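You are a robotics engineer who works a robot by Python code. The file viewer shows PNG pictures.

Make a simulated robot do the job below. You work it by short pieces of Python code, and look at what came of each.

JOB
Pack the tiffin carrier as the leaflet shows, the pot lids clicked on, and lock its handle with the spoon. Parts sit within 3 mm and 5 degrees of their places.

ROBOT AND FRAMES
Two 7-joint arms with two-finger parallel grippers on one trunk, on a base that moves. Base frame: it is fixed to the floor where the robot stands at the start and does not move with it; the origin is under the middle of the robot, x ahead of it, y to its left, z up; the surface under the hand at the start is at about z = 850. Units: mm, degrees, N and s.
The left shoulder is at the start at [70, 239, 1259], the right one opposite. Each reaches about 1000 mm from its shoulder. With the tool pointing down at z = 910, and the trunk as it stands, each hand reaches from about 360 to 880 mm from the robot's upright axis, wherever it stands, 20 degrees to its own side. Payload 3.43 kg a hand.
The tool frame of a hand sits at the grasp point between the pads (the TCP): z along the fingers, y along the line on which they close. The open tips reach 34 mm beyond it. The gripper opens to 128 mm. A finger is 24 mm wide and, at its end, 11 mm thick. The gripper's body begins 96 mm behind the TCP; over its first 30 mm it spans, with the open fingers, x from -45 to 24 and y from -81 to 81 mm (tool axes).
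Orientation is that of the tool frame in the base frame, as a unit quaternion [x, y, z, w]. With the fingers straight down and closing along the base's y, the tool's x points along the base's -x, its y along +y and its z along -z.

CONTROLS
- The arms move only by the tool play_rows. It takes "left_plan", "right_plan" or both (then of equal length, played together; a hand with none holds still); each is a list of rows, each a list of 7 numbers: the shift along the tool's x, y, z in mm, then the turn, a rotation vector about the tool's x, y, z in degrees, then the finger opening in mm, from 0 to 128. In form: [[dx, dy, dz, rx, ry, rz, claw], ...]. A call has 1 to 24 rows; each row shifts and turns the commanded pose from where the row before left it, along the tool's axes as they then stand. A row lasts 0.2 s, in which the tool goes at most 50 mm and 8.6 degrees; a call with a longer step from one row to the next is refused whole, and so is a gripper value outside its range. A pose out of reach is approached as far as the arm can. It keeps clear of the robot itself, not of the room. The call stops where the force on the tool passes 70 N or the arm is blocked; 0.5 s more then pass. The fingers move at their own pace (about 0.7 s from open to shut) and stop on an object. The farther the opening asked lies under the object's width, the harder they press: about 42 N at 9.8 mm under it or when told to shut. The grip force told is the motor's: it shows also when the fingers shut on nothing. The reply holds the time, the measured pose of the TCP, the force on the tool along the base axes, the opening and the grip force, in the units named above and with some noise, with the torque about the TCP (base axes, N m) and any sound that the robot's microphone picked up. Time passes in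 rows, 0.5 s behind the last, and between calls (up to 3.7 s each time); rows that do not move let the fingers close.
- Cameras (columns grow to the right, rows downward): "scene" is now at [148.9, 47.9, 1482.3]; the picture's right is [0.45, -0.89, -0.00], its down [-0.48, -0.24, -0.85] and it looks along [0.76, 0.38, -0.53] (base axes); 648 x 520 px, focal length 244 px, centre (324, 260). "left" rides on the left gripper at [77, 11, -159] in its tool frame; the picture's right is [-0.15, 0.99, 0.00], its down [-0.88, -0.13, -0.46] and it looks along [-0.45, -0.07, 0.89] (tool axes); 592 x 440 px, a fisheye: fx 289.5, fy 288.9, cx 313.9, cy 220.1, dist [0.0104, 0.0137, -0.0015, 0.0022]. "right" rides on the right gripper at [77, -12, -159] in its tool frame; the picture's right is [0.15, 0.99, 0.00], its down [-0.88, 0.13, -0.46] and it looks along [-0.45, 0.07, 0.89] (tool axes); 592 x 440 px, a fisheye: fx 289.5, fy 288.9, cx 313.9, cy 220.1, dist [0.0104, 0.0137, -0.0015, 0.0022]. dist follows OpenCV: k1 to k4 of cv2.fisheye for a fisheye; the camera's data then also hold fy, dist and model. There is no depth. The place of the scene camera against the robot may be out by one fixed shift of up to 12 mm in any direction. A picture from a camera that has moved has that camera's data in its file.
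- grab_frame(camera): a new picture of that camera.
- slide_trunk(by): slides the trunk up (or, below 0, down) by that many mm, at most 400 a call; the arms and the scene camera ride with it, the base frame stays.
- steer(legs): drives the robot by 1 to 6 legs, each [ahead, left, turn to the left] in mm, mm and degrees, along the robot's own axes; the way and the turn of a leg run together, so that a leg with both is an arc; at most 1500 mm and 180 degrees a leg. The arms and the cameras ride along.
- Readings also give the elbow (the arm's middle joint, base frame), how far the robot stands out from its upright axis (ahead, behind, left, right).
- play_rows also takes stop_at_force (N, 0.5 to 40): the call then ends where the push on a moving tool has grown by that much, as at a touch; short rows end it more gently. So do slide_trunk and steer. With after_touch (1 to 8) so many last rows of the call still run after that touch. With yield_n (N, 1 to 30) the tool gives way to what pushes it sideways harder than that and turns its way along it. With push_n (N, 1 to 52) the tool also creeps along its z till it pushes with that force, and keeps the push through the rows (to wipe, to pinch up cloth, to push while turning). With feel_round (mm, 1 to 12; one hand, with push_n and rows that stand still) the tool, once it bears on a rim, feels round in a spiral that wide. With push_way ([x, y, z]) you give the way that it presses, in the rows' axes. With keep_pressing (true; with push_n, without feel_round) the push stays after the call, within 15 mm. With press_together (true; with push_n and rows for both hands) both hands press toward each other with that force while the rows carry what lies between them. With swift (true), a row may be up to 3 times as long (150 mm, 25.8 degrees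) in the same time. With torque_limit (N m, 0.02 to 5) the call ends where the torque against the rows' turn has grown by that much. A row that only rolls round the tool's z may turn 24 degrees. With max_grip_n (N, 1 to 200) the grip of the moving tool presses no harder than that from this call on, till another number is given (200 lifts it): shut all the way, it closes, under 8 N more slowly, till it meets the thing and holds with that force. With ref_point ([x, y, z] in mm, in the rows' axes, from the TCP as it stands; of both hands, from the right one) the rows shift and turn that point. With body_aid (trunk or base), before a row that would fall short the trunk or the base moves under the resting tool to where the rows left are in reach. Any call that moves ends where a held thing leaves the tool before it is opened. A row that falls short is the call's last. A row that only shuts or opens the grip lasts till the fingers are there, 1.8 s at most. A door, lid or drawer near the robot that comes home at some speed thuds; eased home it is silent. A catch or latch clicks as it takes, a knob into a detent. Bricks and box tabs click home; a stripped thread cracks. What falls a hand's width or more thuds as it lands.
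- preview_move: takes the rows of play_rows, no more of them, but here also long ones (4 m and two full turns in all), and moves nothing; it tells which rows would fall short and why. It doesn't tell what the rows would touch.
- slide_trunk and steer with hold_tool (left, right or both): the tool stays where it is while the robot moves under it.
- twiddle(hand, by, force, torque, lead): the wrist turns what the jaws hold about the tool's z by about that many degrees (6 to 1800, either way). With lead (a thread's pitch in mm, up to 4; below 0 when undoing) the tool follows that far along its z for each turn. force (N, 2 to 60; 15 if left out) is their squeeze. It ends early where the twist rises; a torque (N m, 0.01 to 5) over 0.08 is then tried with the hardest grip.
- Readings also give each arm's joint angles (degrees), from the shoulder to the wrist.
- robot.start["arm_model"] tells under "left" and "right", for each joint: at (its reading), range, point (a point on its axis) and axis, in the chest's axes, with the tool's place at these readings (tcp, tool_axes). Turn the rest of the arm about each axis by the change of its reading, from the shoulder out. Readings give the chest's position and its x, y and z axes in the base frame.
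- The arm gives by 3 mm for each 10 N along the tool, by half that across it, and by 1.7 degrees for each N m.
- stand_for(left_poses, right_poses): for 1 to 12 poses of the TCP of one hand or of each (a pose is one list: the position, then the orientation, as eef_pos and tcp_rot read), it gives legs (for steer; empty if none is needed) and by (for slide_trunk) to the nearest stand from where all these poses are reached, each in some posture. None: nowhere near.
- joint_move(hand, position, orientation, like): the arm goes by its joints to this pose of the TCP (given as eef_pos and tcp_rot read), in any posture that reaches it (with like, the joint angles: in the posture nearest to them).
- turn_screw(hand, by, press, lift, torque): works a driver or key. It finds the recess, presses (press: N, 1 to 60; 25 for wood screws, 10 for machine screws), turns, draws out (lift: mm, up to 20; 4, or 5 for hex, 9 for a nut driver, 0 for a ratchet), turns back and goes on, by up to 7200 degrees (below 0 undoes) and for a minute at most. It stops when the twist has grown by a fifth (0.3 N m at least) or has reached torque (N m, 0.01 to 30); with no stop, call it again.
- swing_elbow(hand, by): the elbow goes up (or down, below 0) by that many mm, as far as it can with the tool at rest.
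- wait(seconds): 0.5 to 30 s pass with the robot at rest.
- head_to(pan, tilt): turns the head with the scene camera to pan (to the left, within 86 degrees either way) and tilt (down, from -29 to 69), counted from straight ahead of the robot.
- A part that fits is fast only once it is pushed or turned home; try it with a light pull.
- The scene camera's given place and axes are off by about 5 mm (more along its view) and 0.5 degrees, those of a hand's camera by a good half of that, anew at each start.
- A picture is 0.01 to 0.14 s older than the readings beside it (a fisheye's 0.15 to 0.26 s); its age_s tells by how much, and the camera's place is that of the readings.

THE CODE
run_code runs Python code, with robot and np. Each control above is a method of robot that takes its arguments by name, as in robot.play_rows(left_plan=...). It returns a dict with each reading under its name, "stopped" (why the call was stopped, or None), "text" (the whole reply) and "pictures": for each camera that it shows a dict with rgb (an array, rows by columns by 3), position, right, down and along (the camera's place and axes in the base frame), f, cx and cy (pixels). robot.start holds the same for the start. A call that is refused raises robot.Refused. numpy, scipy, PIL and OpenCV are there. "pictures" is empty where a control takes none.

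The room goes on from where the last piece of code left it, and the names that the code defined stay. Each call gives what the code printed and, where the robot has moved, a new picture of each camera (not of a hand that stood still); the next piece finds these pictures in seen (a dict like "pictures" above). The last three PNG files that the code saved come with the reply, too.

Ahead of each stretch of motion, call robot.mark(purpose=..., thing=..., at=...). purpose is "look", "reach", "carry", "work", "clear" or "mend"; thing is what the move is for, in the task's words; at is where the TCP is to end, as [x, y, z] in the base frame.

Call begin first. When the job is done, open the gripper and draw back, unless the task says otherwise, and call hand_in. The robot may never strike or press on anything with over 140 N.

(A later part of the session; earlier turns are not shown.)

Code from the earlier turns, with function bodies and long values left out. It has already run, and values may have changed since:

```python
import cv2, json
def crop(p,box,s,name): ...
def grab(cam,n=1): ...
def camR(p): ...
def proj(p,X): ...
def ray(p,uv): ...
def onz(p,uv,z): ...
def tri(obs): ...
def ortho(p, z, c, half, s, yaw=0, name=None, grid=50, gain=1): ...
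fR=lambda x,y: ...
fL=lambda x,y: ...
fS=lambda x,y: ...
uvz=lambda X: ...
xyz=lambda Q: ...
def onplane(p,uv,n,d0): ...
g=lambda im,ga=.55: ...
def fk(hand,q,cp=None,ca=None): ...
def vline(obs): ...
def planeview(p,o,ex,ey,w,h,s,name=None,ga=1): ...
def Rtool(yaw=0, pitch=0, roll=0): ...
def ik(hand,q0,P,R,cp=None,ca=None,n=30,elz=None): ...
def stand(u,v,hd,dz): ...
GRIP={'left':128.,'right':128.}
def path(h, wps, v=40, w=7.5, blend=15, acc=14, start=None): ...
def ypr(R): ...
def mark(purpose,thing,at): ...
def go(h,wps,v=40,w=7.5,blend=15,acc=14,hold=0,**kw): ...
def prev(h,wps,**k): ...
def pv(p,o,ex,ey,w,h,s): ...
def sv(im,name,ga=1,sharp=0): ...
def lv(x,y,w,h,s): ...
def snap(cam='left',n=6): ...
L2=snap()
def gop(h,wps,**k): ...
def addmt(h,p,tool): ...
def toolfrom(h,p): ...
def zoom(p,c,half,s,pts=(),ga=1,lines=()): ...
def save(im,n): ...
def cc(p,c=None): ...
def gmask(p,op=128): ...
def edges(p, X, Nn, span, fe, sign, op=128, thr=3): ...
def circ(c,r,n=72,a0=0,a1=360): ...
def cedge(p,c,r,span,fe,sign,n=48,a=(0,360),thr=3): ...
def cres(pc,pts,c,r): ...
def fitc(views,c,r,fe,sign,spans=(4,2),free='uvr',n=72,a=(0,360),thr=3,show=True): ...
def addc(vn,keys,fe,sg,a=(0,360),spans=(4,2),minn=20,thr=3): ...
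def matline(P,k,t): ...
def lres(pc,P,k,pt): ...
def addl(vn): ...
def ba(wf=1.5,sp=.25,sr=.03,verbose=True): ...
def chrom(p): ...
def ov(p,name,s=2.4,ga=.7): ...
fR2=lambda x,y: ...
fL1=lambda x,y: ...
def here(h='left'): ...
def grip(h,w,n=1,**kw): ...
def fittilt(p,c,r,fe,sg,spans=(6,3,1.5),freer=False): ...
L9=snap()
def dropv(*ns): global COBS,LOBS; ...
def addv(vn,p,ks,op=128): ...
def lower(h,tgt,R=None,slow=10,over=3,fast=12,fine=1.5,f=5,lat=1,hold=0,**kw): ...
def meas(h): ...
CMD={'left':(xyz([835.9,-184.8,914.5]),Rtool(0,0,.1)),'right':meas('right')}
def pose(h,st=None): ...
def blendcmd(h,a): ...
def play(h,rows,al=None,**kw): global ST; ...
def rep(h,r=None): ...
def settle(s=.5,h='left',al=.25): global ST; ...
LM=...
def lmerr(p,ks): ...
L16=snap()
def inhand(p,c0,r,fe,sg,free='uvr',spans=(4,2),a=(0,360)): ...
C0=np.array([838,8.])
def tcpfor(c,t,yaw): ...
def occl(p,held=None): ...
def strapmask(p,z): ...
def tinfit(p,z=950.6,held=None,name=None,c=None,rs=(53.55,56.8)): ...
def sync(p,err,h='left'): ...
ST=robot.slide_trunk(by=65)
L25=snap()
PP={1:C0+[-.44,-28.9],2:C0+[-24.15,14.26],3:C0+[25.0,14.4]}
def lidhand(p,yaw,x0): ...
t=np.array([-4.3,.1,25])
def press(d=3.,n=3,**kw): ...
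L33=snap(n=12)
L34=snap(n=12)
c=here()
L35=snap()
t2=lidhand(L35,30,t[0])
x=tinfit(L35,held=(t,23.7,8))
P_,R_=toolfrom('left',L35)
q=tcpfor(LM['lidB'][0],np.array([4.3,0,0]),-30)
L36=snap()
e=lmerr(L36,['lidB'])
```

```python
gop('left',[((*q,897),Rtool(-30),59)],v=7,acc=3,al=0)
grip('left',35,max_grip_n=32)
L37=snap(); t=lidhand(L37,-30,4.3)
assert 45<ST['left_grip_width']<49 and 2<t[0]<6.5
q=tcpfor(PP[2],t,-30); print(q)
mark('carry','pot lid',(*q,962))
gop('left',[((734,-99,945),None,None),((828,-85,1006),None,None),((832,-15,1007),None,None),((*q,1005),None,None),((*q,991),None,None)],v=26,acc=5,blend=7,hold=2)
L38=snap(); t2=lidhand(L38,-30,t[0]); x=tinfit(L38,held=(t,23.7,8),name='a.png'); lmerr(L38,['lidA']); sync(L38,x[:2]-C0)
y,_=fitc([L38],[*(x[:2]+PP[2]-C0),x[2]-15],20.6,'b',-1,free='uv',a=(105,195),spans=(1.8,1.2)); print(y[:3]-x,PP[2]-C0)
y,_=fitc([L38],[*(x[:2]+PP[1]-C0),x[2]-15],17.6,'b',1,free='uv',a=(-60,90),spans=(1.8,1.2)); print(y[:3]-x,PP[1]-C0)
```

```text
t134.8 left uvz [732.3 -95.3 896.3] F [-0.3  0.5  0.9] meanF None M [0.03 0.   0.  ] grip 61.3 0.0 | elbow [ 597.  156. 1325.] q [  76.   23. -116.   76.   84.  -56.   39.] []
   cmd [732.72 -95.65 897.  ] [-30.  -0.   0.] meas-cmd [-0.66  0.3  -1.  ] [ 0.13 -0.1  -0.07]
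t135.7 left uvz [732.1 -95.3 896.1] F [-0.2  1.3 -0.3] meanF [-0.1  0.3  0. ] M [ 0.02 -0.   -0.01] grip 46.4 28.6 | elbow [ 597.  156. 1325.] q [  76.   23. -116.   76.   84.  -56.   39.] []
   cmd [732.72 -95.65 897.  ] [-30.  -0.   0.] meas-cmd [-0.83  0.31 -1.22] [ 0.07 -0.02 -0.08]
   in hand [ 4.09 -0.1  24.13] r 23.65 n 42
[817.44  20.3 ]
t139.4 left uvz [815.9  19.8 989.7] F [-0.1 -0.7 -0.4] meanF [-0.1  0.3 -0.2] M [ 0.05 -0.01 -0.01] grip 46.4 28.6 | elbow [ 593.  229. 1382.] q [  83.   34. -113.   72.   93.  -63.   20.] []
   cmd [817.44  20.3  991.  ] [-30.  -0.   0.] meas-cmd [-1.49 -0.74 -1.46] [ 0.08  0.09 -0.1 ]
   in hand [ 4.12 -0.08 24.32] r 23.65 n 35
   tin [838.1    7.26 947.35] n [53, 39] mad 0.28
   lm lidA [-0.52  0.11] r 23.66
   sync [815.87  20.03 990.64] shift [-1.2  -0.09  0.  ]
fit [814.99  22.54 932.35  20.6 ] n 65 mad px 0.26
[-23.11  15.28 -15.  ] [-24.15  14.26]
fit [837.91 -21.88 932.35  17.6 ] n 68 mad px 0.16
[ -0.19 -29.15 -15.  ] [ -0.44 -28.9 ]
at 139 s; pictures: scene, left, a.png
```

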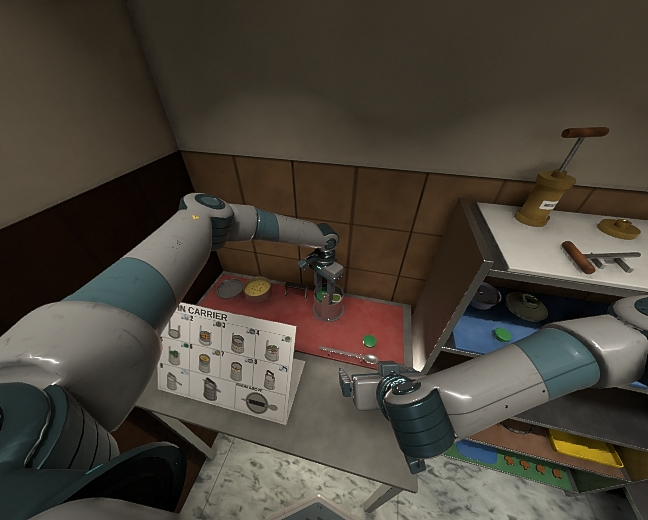

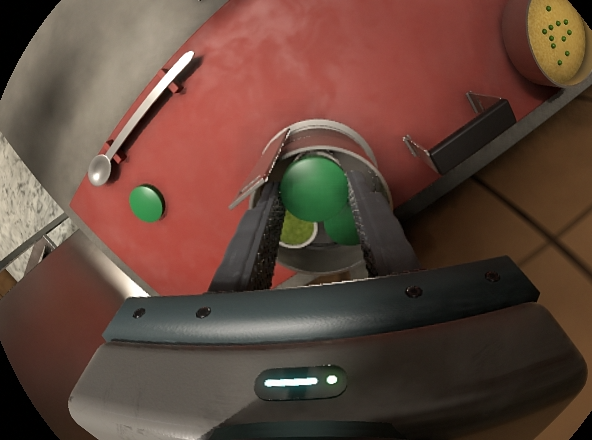

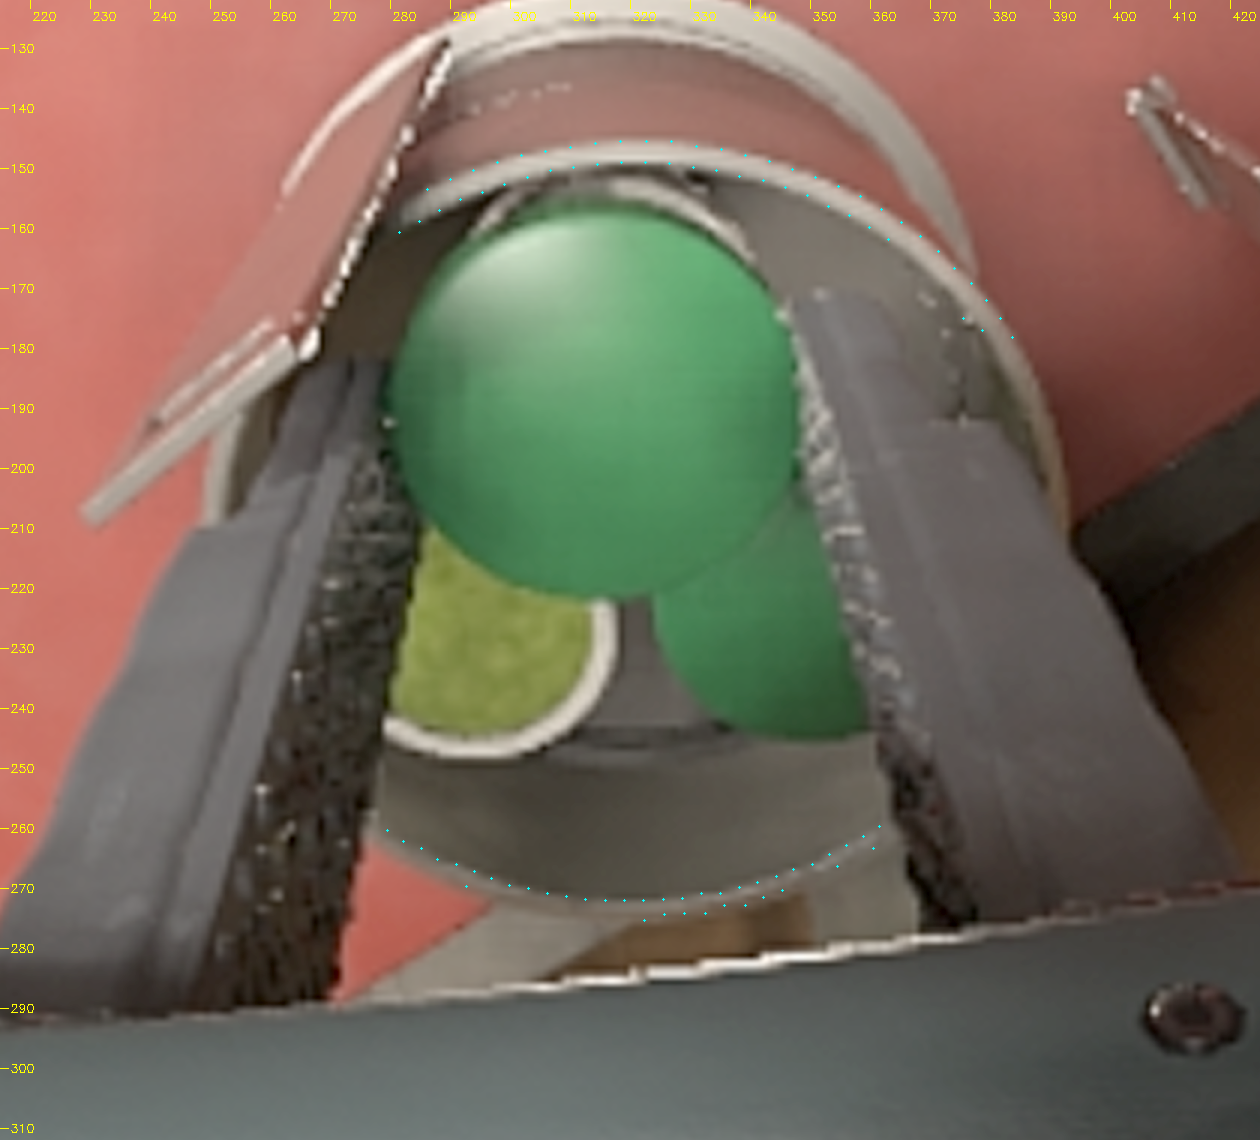

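```python
CMD['left']=(xyz([816.2,19.9,990.2]),CMD['left'][1])
t=np.array([4.1,0,24.3]); q=tcpfor(PP[2],t,-30)
lower('left',(*q,965),Rtool(-30),fast=5,slow=6,over=4,fine=1,lat=2,f=6)
L39=snap(); t2=lidhand(L39,-30,t[0]); x=tinfit(L39,name='a.png'); P_,R_=toolfrom('left',L39); print(uvz(P_+R_@t2)-x,PP[2]-C0)
y,_=fitc([L39],[*(x[:2]+PP[1]-C0),x[2]-15],17.6,'b',1,free='uv',spans=(2.5,1.2)); print(uvz(P_+R_@t2)-y[:3],PP[2]-PP[1])
```

```text
t142.4 left uvz [816.7  20.9 963.4] F [0.4 0.  1.8] meanF None M [ 0.05 -0.02 -0.02] grip 46.4 28.4 | elbow [ 592.  219. 1366.] q [  80.   33. -112.   69.   92.  -61.   19.] []
   cmd [817.4   20.21 961.  ] [-30.  -0.   0.] meas-cmd [0.07 0.83 1.96] [ 0.09  0.07 -0.05]
   in hand [ 4.08 -0.16 24.27] r 23.65 n 42
   tin [841.     6.99 938.44] n [21, 21] mad 0.22
[-26.34  16.07  -0.19] [-24.15  14.26]
fit [842.54 -24.05 923.44  17.6 ] n 41 mad px 0.28
[-27.87  47.11  14.81] [-23.71  43.16]
at 142 s; pictures: scene, left, a.png
```

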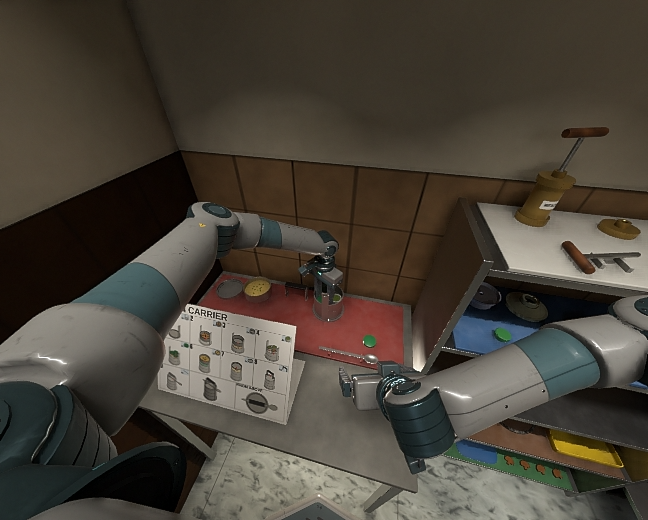

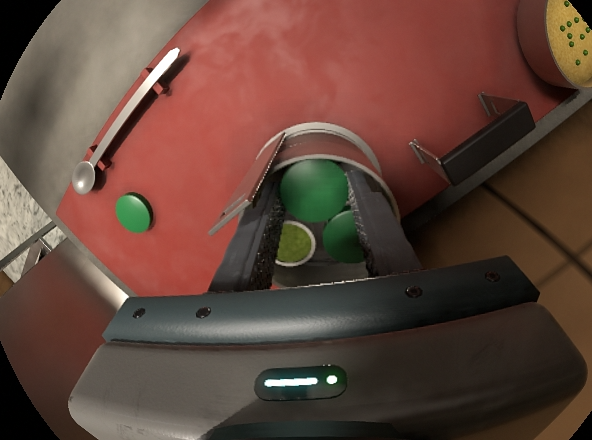

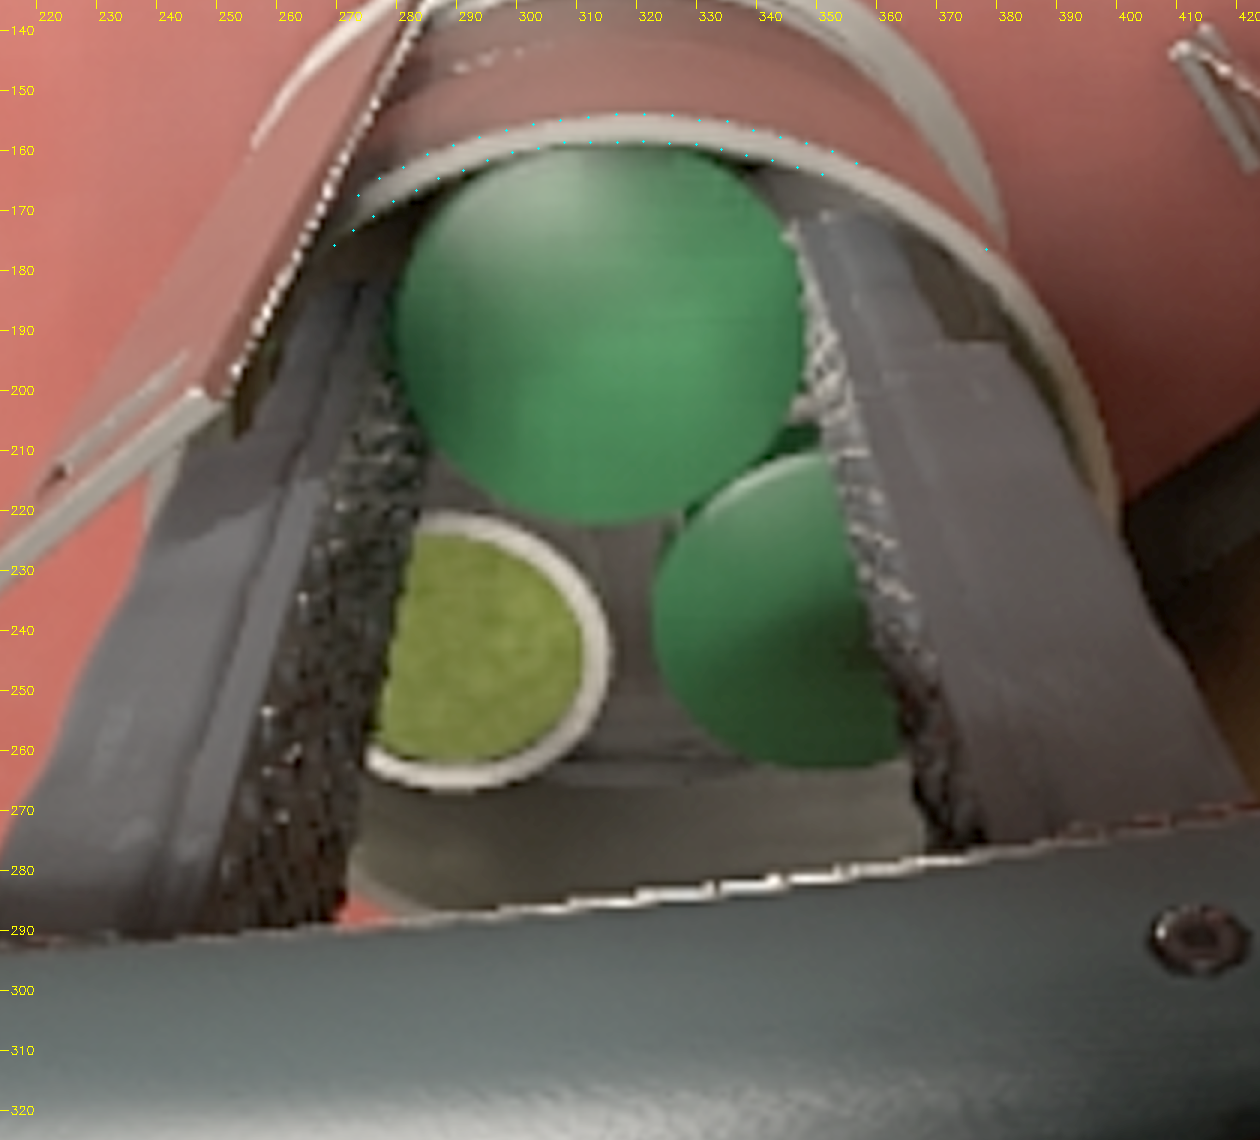

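```python
mark('work','pot lid',here())
press(4,n=4)
L40=snap(); t2=lidhand(L40,-30,t[0]); P_,R_=toolfrom('left',L40); cl=uvz(P_+R_@t2)
y,_=fitc([L40],[*PP[1],cl[2]-2.3],17.6,'b',1,free='uv',spans=(2.5,1.2)); print(cl-y[:3],PP[2]-PP[1])
```

```text
t143.6 left uvz [818.3  20.6 961.4] F [-2.4  1.7 11. ] meanF None M [0.25 0.07 0.05] grip 46.4 28.7 | elbow [ 595.  216. 1363.] q [  80.   32. -112.   68.   92.  -61.   18.] ['heard: snap']
   cmd [817.4   20.21 957.  ] [-30.  -0.   0.] meas-cmd [0.91 0.74 4.83] [ 0.21 -0.16  0.31]
   in hand [ 3.61 -0.02 25.09] r 23.65 n 42
fit [838.73 -20.16 934.89  17.6 ] n 44 mad px 0.16
[-23.55  43.43   2.3 ] [-23.71  43.16]
at 144 s; pictures: scene
```

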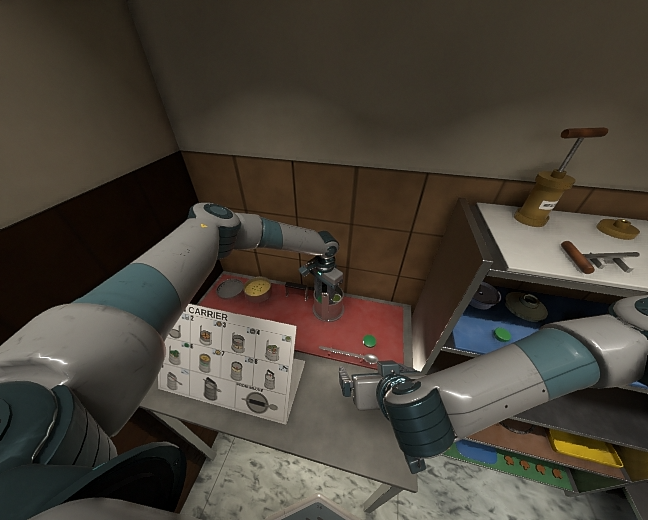

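```python
c=here(); mark('clear','pot lid',(c[0],c[1],1008))
play('left',[[0,0,-2.5,0,0,0,35],[0,0,-2.2,0,0,0,35],[0,0,0,0,0,0,51.5]],al=0)
q=tcpfor(LM['lidA'][0],np.array([-3.4,0,0]),-90)
mark('reach','pot lid',(*q,897))
gop('left',[((c[0],c[1],1006),None,51.5),((834,-12,1008),Rtool(-38),52),((828,-90,1005),Rtool(-55),58),((*q,950),Rtool(-90),66),((*q,920),None,66)],v=28,acc=4,blend=6,hold=2)
L41=snap(); L41['op']=66; e=lmerr(L41,['lidA']); sync(L41,e)
```

```text
t144.5 left uvz [817.1  20.1 962.2] F [-0.2  0.2  0.3] meanF None M [-0.   -0.02 -0.02] grip 51.2 0.1 | elbow [ 592.  221. 1361.] q [  80.   33. -112.   68.   92.  -61.   19.] []
   cmd [817.4   20.21 961.7 ] [-30.  -0.   0.] meas-cmd [ 0.13  0.58 -0.35] [ 0.13 -0.14  0.24]
t148.6 left uvz [ 730.  -165.3  920.5] F [-0.3 -0.5  0. ] meanF [ 0.4 -0.  -0.3] M [ 0.01 -0.01 -0.01] grip 64.2 0.0 | elbow [ 605.  101. 1332.] q [  77.   16. -115.   73.   86.  -59.  -18.] []
   cmd [ 729.6 -164.6  920. ] [-90.  -0.   0.] meas-cmd [ 0.51 -0.44  0.1 ] [-0.07 -0.   -0.01]
   lm lidA [-0.6  -1.75] r 23.67
   sync [ 730.81 -163.06  920.03] shift [1.08 1.64 0.  ]
at 149 s; pictures: scene, left
```

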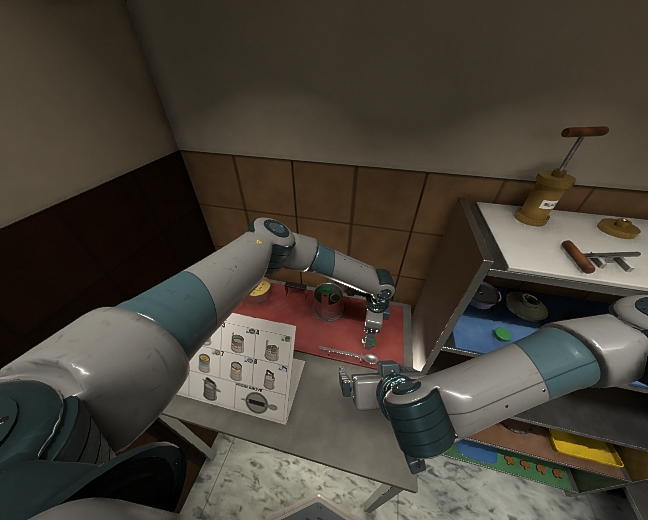

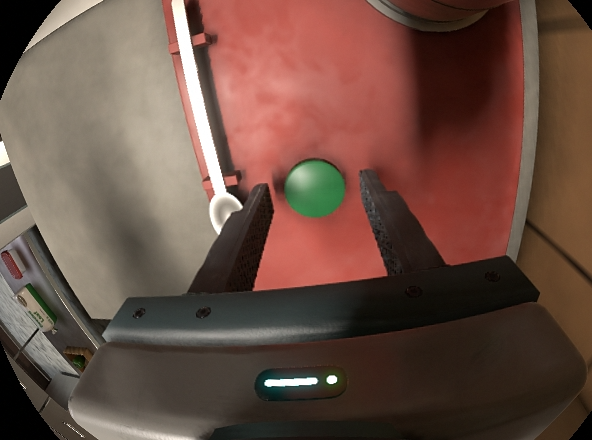

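```python
gop('left',[((*q,897),Rtool(-90),59)],v=7,acc=3,al=0)
grip('left',35,max_grip_n=32)
L42=snap(); t=lidhand(L42,-90,-3.5)
assert 45<ST['left_grip_width']<49 and -5.6<t[0]<-2
q=tcpfor(PP[1],t,-90); print(q)
mark('carry','pot lid',(*q,962))
gop('left',[((731,-163,940),None,None),((830,-100,1006),None,None),((*q,1005),None,None),((*q,991),None,None)],v=26,acc=5,blend=7,hold=2)
L43=snap(); t2=lidhand(L43,-90,t[0]); x=tinfit(L43,z=950,held=(t,23.7,8),name='a.png'); sync(L43,x[:2]-C0)
y,_=fitc([L43],[*(x[:2]+PP[1]-C0),x[2]-15],20.6,'b',-1,free='uv',a=(40,140),spans=(1.8,1.2)); print(y[:3]-x,PP[1]-C0)
for k in(2,3): y,_=fitc([L43],[*(x[:2]+PP[k]-C0),x[2]-12.7],23.65,'gr',-1,free='uv',spans=(2.5,1.2)); print(y[:3]-x,PP[k]-C0)
```

```text
t150.2 left uvz [ 728.6 -166.2  897.1] F [0.3 0.  0.8] meanF None M [ 0.01 -0.   -0.01] grip 61.3 0.1 | elbow [ 598.   92. 1316.] q [  75.   15. -115.   70.   85.  -58.  -19.] []
   cmd [ 729.6 -164.6  897. ] [-90.  -0.   0.] meas-cmd [-0.79 -1.07  0.61] [-0.06 -0.05 -0.11]
t151.3 left uvz [ 728.8 -165.1  897.5] F [0.1 0.4 0.2] meanF [ 0.1  0.  -0.2] M [-0.01 -0.03  0.02] grip 46.8 29.3 | elbow [ 602.   93. 1317.] q [  75.   15. -115.   70.   85.  -58.  -19.] []
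   cmd [ 729.6 -164.6  897. ] [-90.  -0.   0.] meas-cmd [ 0.03 -1.    0.17] [-0.12 -0.02 -0.24]
   in hand [-3.14 -0.06 25.71] r 23.65 n 44
[837.62 -17.76]
t155.2 left uvz [836.6 -19.1 991.4] F [0.7 0.5 0.1] meanF [-0.1 -0.1 -0.1] M [-0.01  0.03  0.01] grip 46.8 28.4 | elbow [ 603.  183. 1373.] q [  82.   28. -111.   64.   94.  -64.  -42.] []
   cmd [837.62 -17.76 991.  ] [-90.  -0.   0.] meas-cmd [-0.25 -1.36 -0.08] [-0.13 -0.12 -0.03]
   in hand [-2.81 -0.01 25.21] r 23.65 n 44
   tin [839.22   8.86 949.5 ] n [77, 68] mad 0.26
   sync [836.95 -20.03 990.98] shift [-0.61 -1.92  0.  ]
fit [838.82 -20.54 934.5   20.6 ] n 63 mad px 0.15
[ -0.4 -29.4 -15. ] [ -0.44 -28.9 ]
fit [815.67  22.8  936.8   23.65] n 72 mad px 0.1
[-23.55  13.94 -12.7 ] [-24.15  14.26]
fit [863.92  22.78 936.8   23.65] n 70 mad px 0.16
[ 24.71  13.93 -12.7 ] [25.  14.4]
at 155 s; pictures: scene, left, a.png
```

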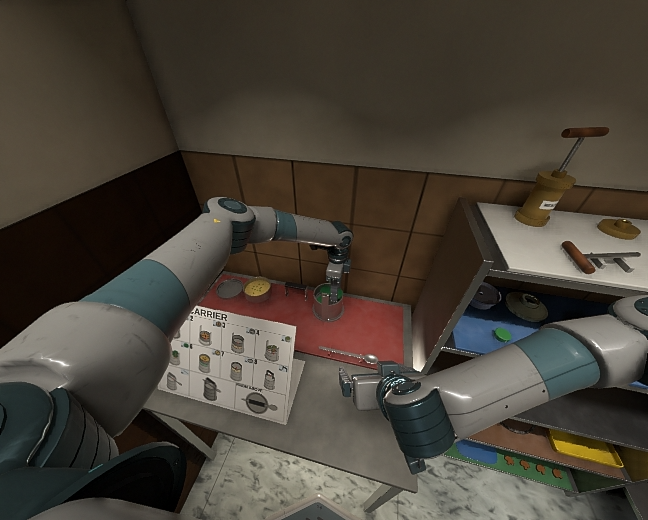

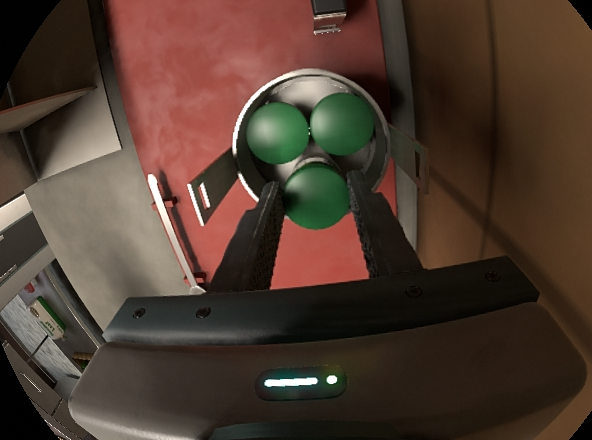

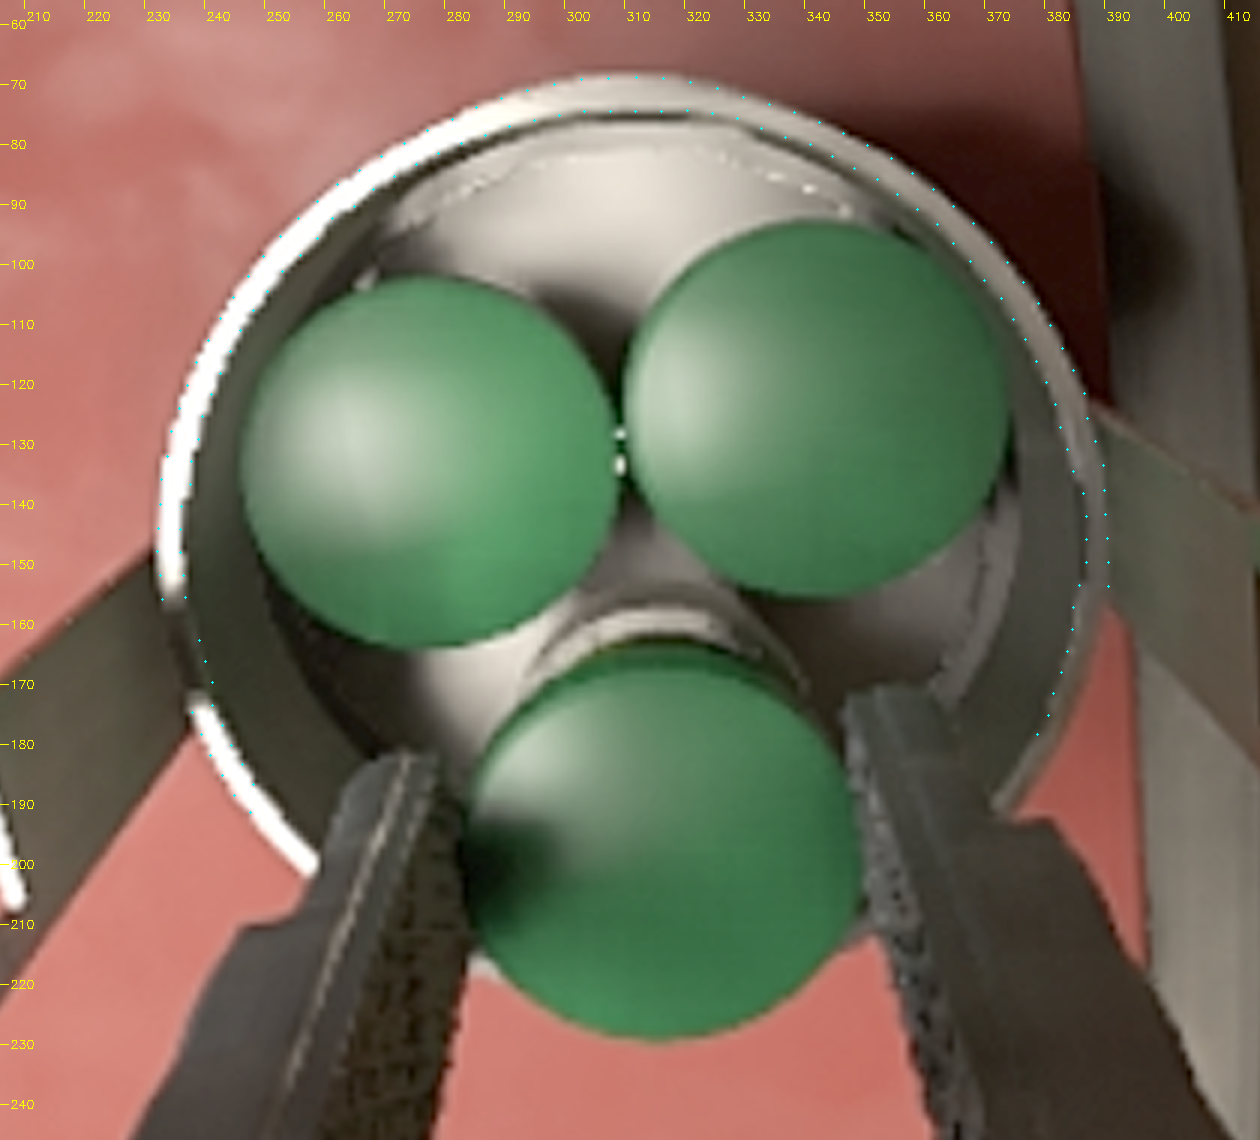

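```python
CMD['left']=(xyz([837.0,-19.6,991]),CMD['left'][1])
t=np.array([-2.9,0,25.3]); q=np.array([837.7,-17.75])
lower('left',(*q,965.5),Rtool(-90),fast=4,slow=6,over=4,fine=1,lat=1,f=6)
L44=snap(); t2=lidhand(L44,-90,t[0]); x=tinfit(L44,z=950,held=(t,23.7,8)); P_,R_=toolfrom('left',L44); print(uvz(P_+R_@t2)-x,PP[1]-C0)
```

```text
t158.7 left uvz [838.4 -17.3 962.7] F [1.2 0.6 3.8] meanF None M [ 0.05 -0.09  0.01] grip 46.8 28.9 | elbow [ 601.  177. 1354.] q [  79.   27. -110.   61.   94.  -63.  -44.] ['heard: snap']
   cmd [837.7  -17.75 961.5 ] [-90.  -0.   0.] meas-cmd [1.23 0.59 1.31] [-0.18 -0.09  0.19]
   in hand [-3.14 -0.05 25.61] r 23.65 n 45
   tin [839.77   8.77 949.95] n [84, 70] mad 0.27
[ -0.21 -28.87 -12.64] [ -0.44 -28.9 ]
at 159 s; pictures: scene, left
```

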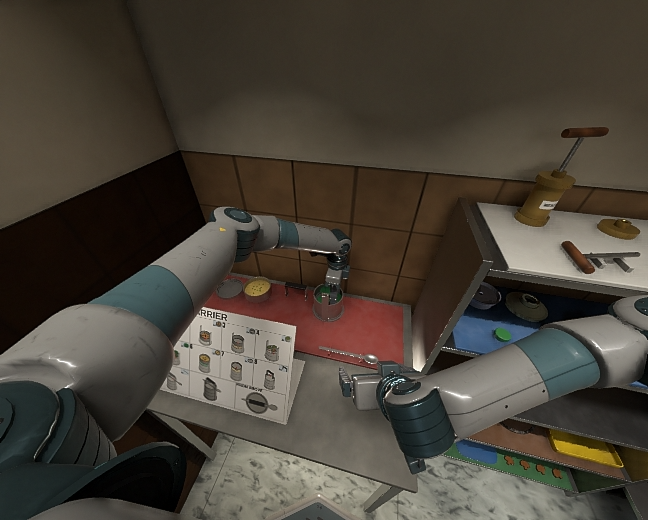

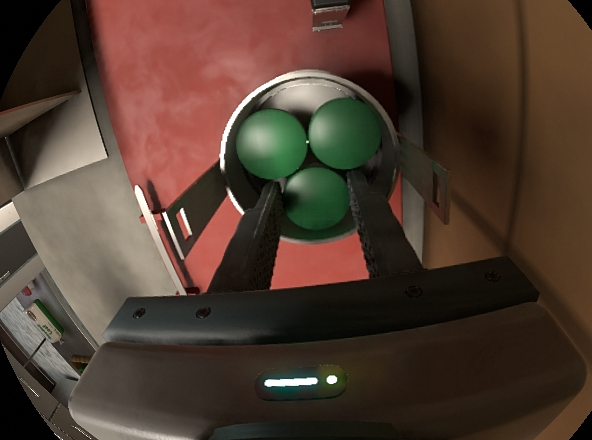

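```python
c=here(); mark('work','pot lid',c)
press(2.5,n=2)
mark('clear','pot lid',(c[0],c[1],1008))
play('left',[[0,0,-2,0,0,0,35],[0,0,-1.6,0,0,0,35],[0,0,0,0,0,0,51]],al=0)
gop('left',[((c[0],c[1],1006),None,51)],v=10,acc=3.5,hold=1)
L45=snap(n=10); L45['op']=51; x=tinfit(L45,z=950,name='a.png')
for k in(1,2,3): y,_=fitc([L45],[*(x[:2]+PP[k]-C0),x[2]-12.7],23.65,'gr',-1,free='uvz',spans=(2.5,1.2)); print(y[:3]-x,PP[k]-C0)
for p in(L2,L9,L25): fitc([p],[833,447,873],56.8,'gr',-1,spans=(7,3,2))
fitc([L2,L9,L25],[833,447,873],56.8,'gr',-1,spans=(7,3,2),free='uvzr')
save(zoom(L25,(140,170),(115,115),5.5,ga=.7),'b.png')
```

```text
t159.4 left uvz [838.2 -17.5 962.5] F [0.8 1.  6.8] meanF None M [ 0.06 -0.08 -0.02] grip 46.8 28.6 | elbow [ 604.  181. 1350.] q [  79.   27. -111.   61.   93.  -63.  -44.] []
   cmd [837.7  -17.75 959.  ] [-90.  -0.   0.] meas-cmd [0.54 0.36 3.38] [-0.02 -0.07  0.29]
t160.5 left uvz [837.5 -17.2 963.4] F [-1.7 -0.1 -0.4] meanF None M [-0.03 -0.04  0.02] grip 50.9 0.0 | elbow [ 603.  180. 1358.] q [  79.   27. -110.   61.   93.  -63.  -43.] []
   cmd [837.7  -17.75 962.6 ] [-90.  -0.   0.] meas-cmd [0.25 0.68 0.42] [-0.09 -0.09  0.13]
t162.3 left uvz [ 837.5  -16.9 1005.4] F [0.6 0.8 0.8] meanF None M [0. 0. 0.] grip 50.9 0.0 | elbow [ 602.  192. 1382.] q [  83.   29. -111.   66.   94.  -65.  -41.] []
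   cmd [ 837.7   -17.75 1006.  ] [-90.  -0.   0.] meas-cmd [-0.31  1.14 -0.28] [-0.08 -0.08  0.22]
   tin [837.05   8.97 952.37] n [89, 78] mad 0.22
fit [836.84 -19.93 939.47  23.65] n 72 mad px 0.08
[ -0.22 -28.9  -12.9 ] [ -0.44 -28.9 ]
fit [813.71  23.15 939.16  23.65] n 72 mad px 0.11
[-23.34  14.18 -13.22] [-24.15  14.26]
fit [862.08  22.78 939.1   23.65] n 70 mad px 0.12
[ 25.03  13.81 -13.27] [25.  14.4]
fit [831.02 446.15 873.    57.62] n 67 mad px 0.04
fit [829.5  447.98 873.    57.67] n 47 mad px 0.05
fit [832.16 443.06 873.    57.9 ] n 47 mad px 0.08
fit [828.81 442.51 877.64  56.98] n 162 mad px 0.12
at 162 s; pictures: scene, left, a.png, b.png
```

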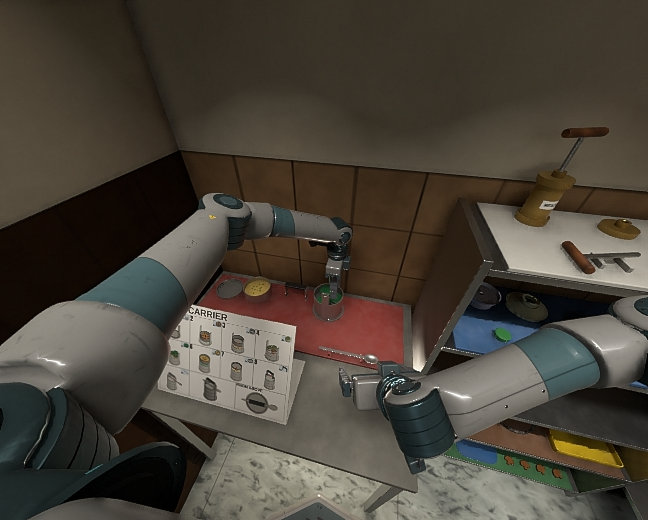

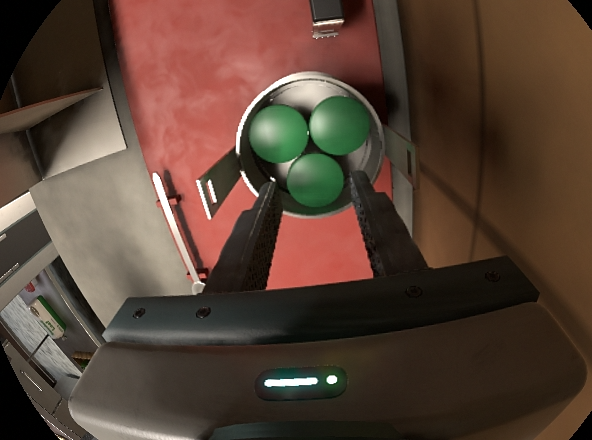

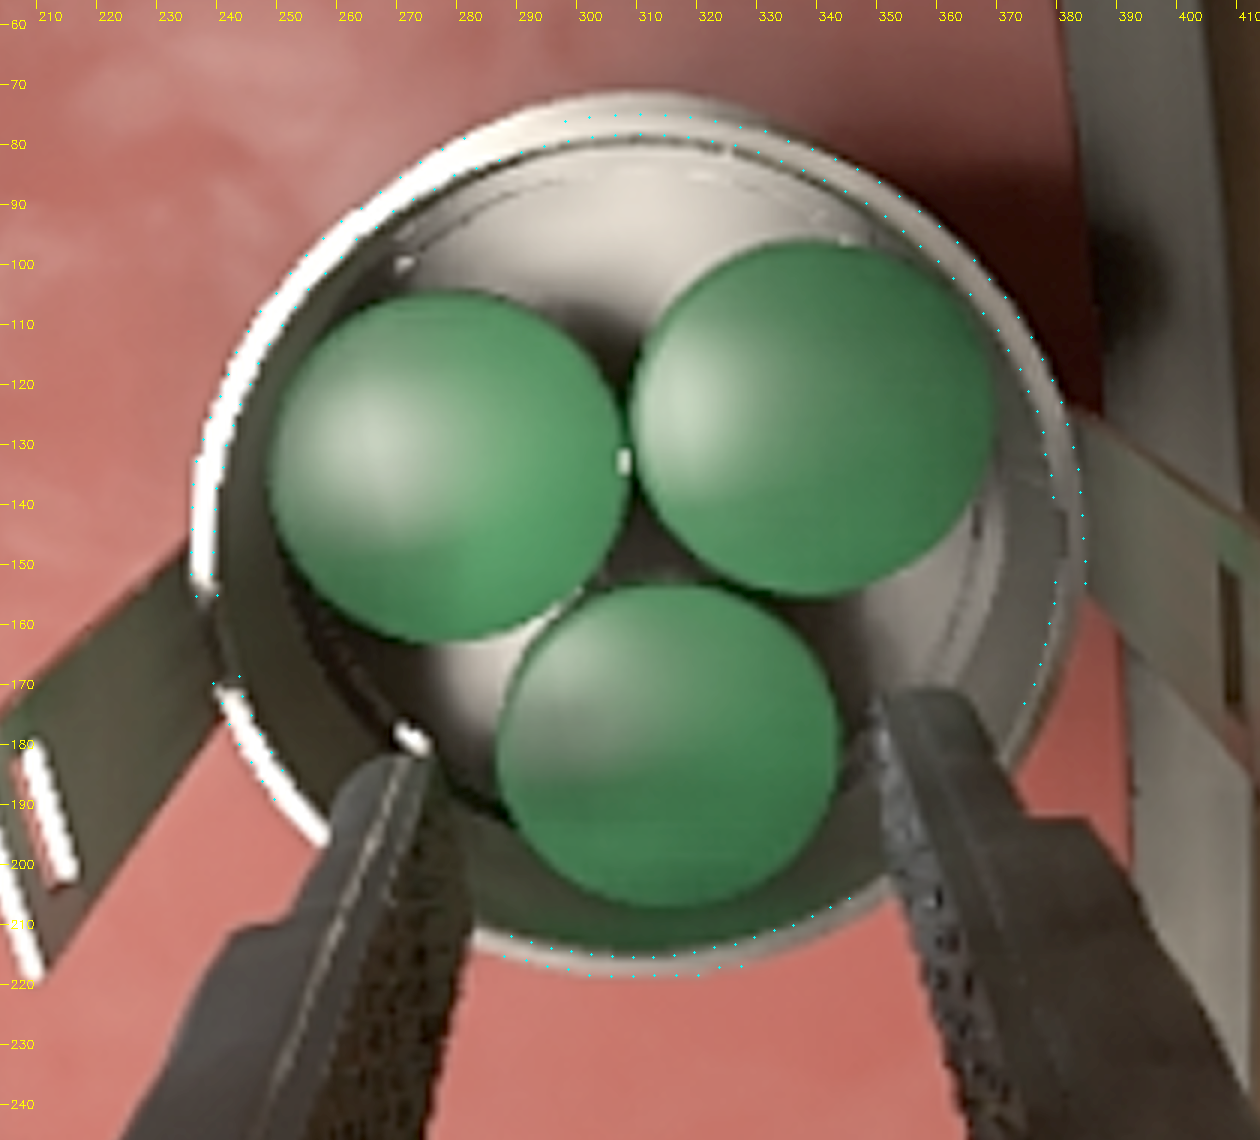

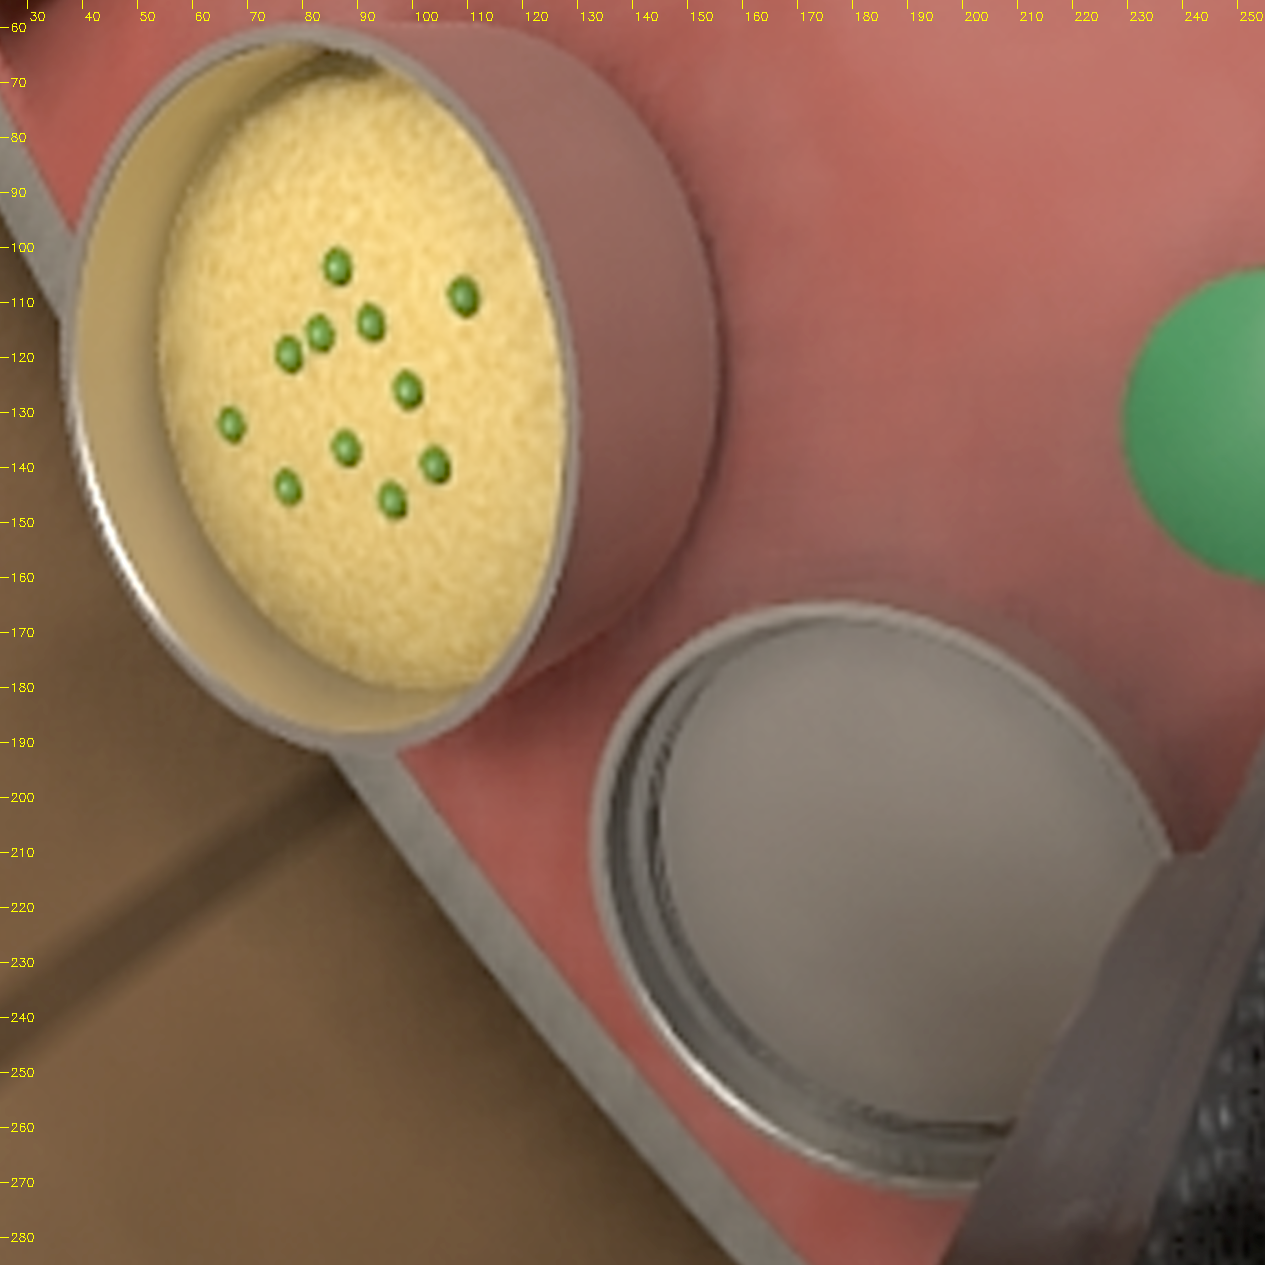

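```python
a=lv(505,490,150,100,5); a=cv2.resize(a,(750,750)); M=cv2.getRotationMatrix2D((385,365),-55,1); a=cv2.warpAffine(a,M,(750,750))
a=sv(a,'a.png',.8,10)
b=ortho(cc(L2),897,xyz([844,316,0]),70,750/140,11.5,grid=0)
save(np.hstack([a,b[:750,:750]]),'a.png')
c=here()
for yw in(0,-90):
    wp=[((838,95,1006),Rtool(-90+(yw+90)*.3),70),((844,290,985),Rtool(yw),128),((844,316,975),None,128),((844,316,955),None,128)]
    prev('left',wp,v=32,w=8,acc=7,blend=10)
    P_,R_=pose('left'); print(robot.preview_move(left_plan=[[*map(float,R_.T@(xyz([844,316,917])-P_)),0,0,-(yw+90),128]])['text'])
```

```text
17 rows: every row is in reach
 model q [  75.   47. -110.   44.  106.  -61.    6.] err 0.1 elbow end [ 543.  318. 1345.] min [ 541.  187. 1345.] max [ 604.  328. 1385.]
every row is in reach
16 rows: every row is in reach
 model q [  74.   47. -107.   44.  104.  -62.  -83.] err 0.1 elbow end [ 541.  319. 1341.] min [ 539.  187. 1341.] max [ 604.  329. 1383.]
every row is in reach
at 162 s; pictures: scene, a.png
```

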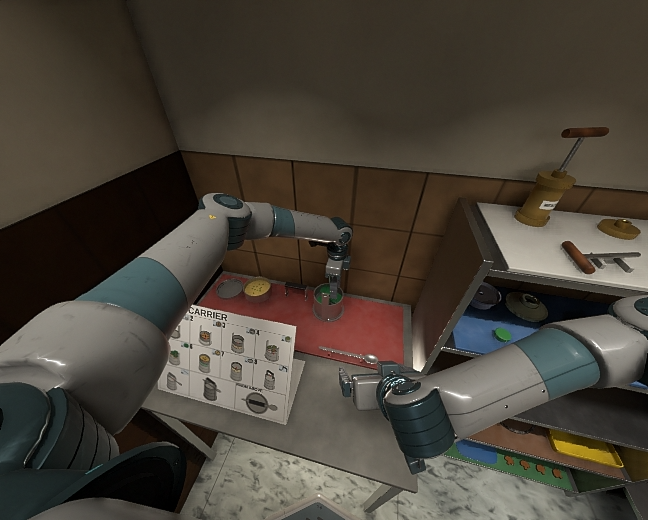

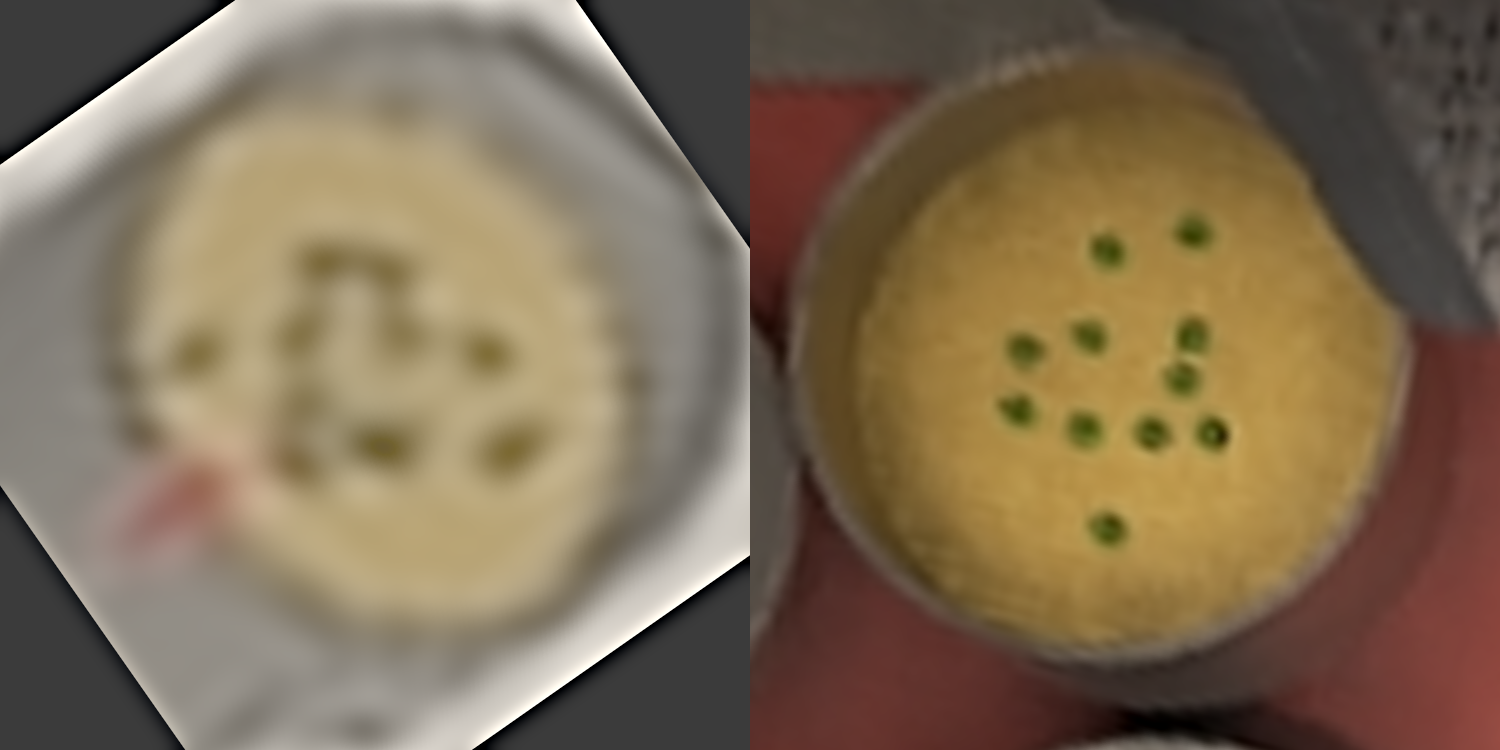

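```python
ub=uvz(onz(cc(L16),[(532,100),(528,170)],852)); print(ub)
assert ub[:,0].min()>938
mark('reach','top tin',(844,316,915))
wp=[((836,70,1006),Rtool(-72),55),((805,170,1000),Rtool(-10),75),((815,290,985),Rtool(75),120),((843,316,975),Rtool(90),128),((843.5,316,955),None,128)]
gop('left',wp,v=32,w=8.4,acc=9,blend=12,hold=2)
L46=snap(); y,_=fitc([L46],[844,316,905.8],56.8,'gr',-1); y2,_=fitc([L46],[844,316,905.8],53.5,'b',1,spans=(3,1.5)); sync(L46,y[:2]-[844,316])
```

```text
[[ 945.37 -174.02  852.  ]
 [ 947.37 -246.98  852.  ]]
t169.5 left uvz [843.5 316.4 956.2] F [-0.4 -0.1 -0.3] meanF [ 0.3  0.3 -0.2] M [-0.03 -0.03 -0.03] grip 127.6 0.0 | elbow [ 540.  325. 1353.] q [  76.   48. -112.   46.  106.  -61.   98.] []
   cmd [843.5 316.  955. ] [90. -0.  0.] meas-cmd [ 0.41 -0.33  0.86] [ 0.05 -0.16  0.31]
fit [846.14 316.4  905.8   56.78] n 58 mad px 0.14
fit [845.64 315.78 905.8   53.61] n 70 mad px 0.27
   sync [842.18 314.56 955.21] shift [-1.43 -1.36  0.  ]
at 170 s; pictures: scene, left
```

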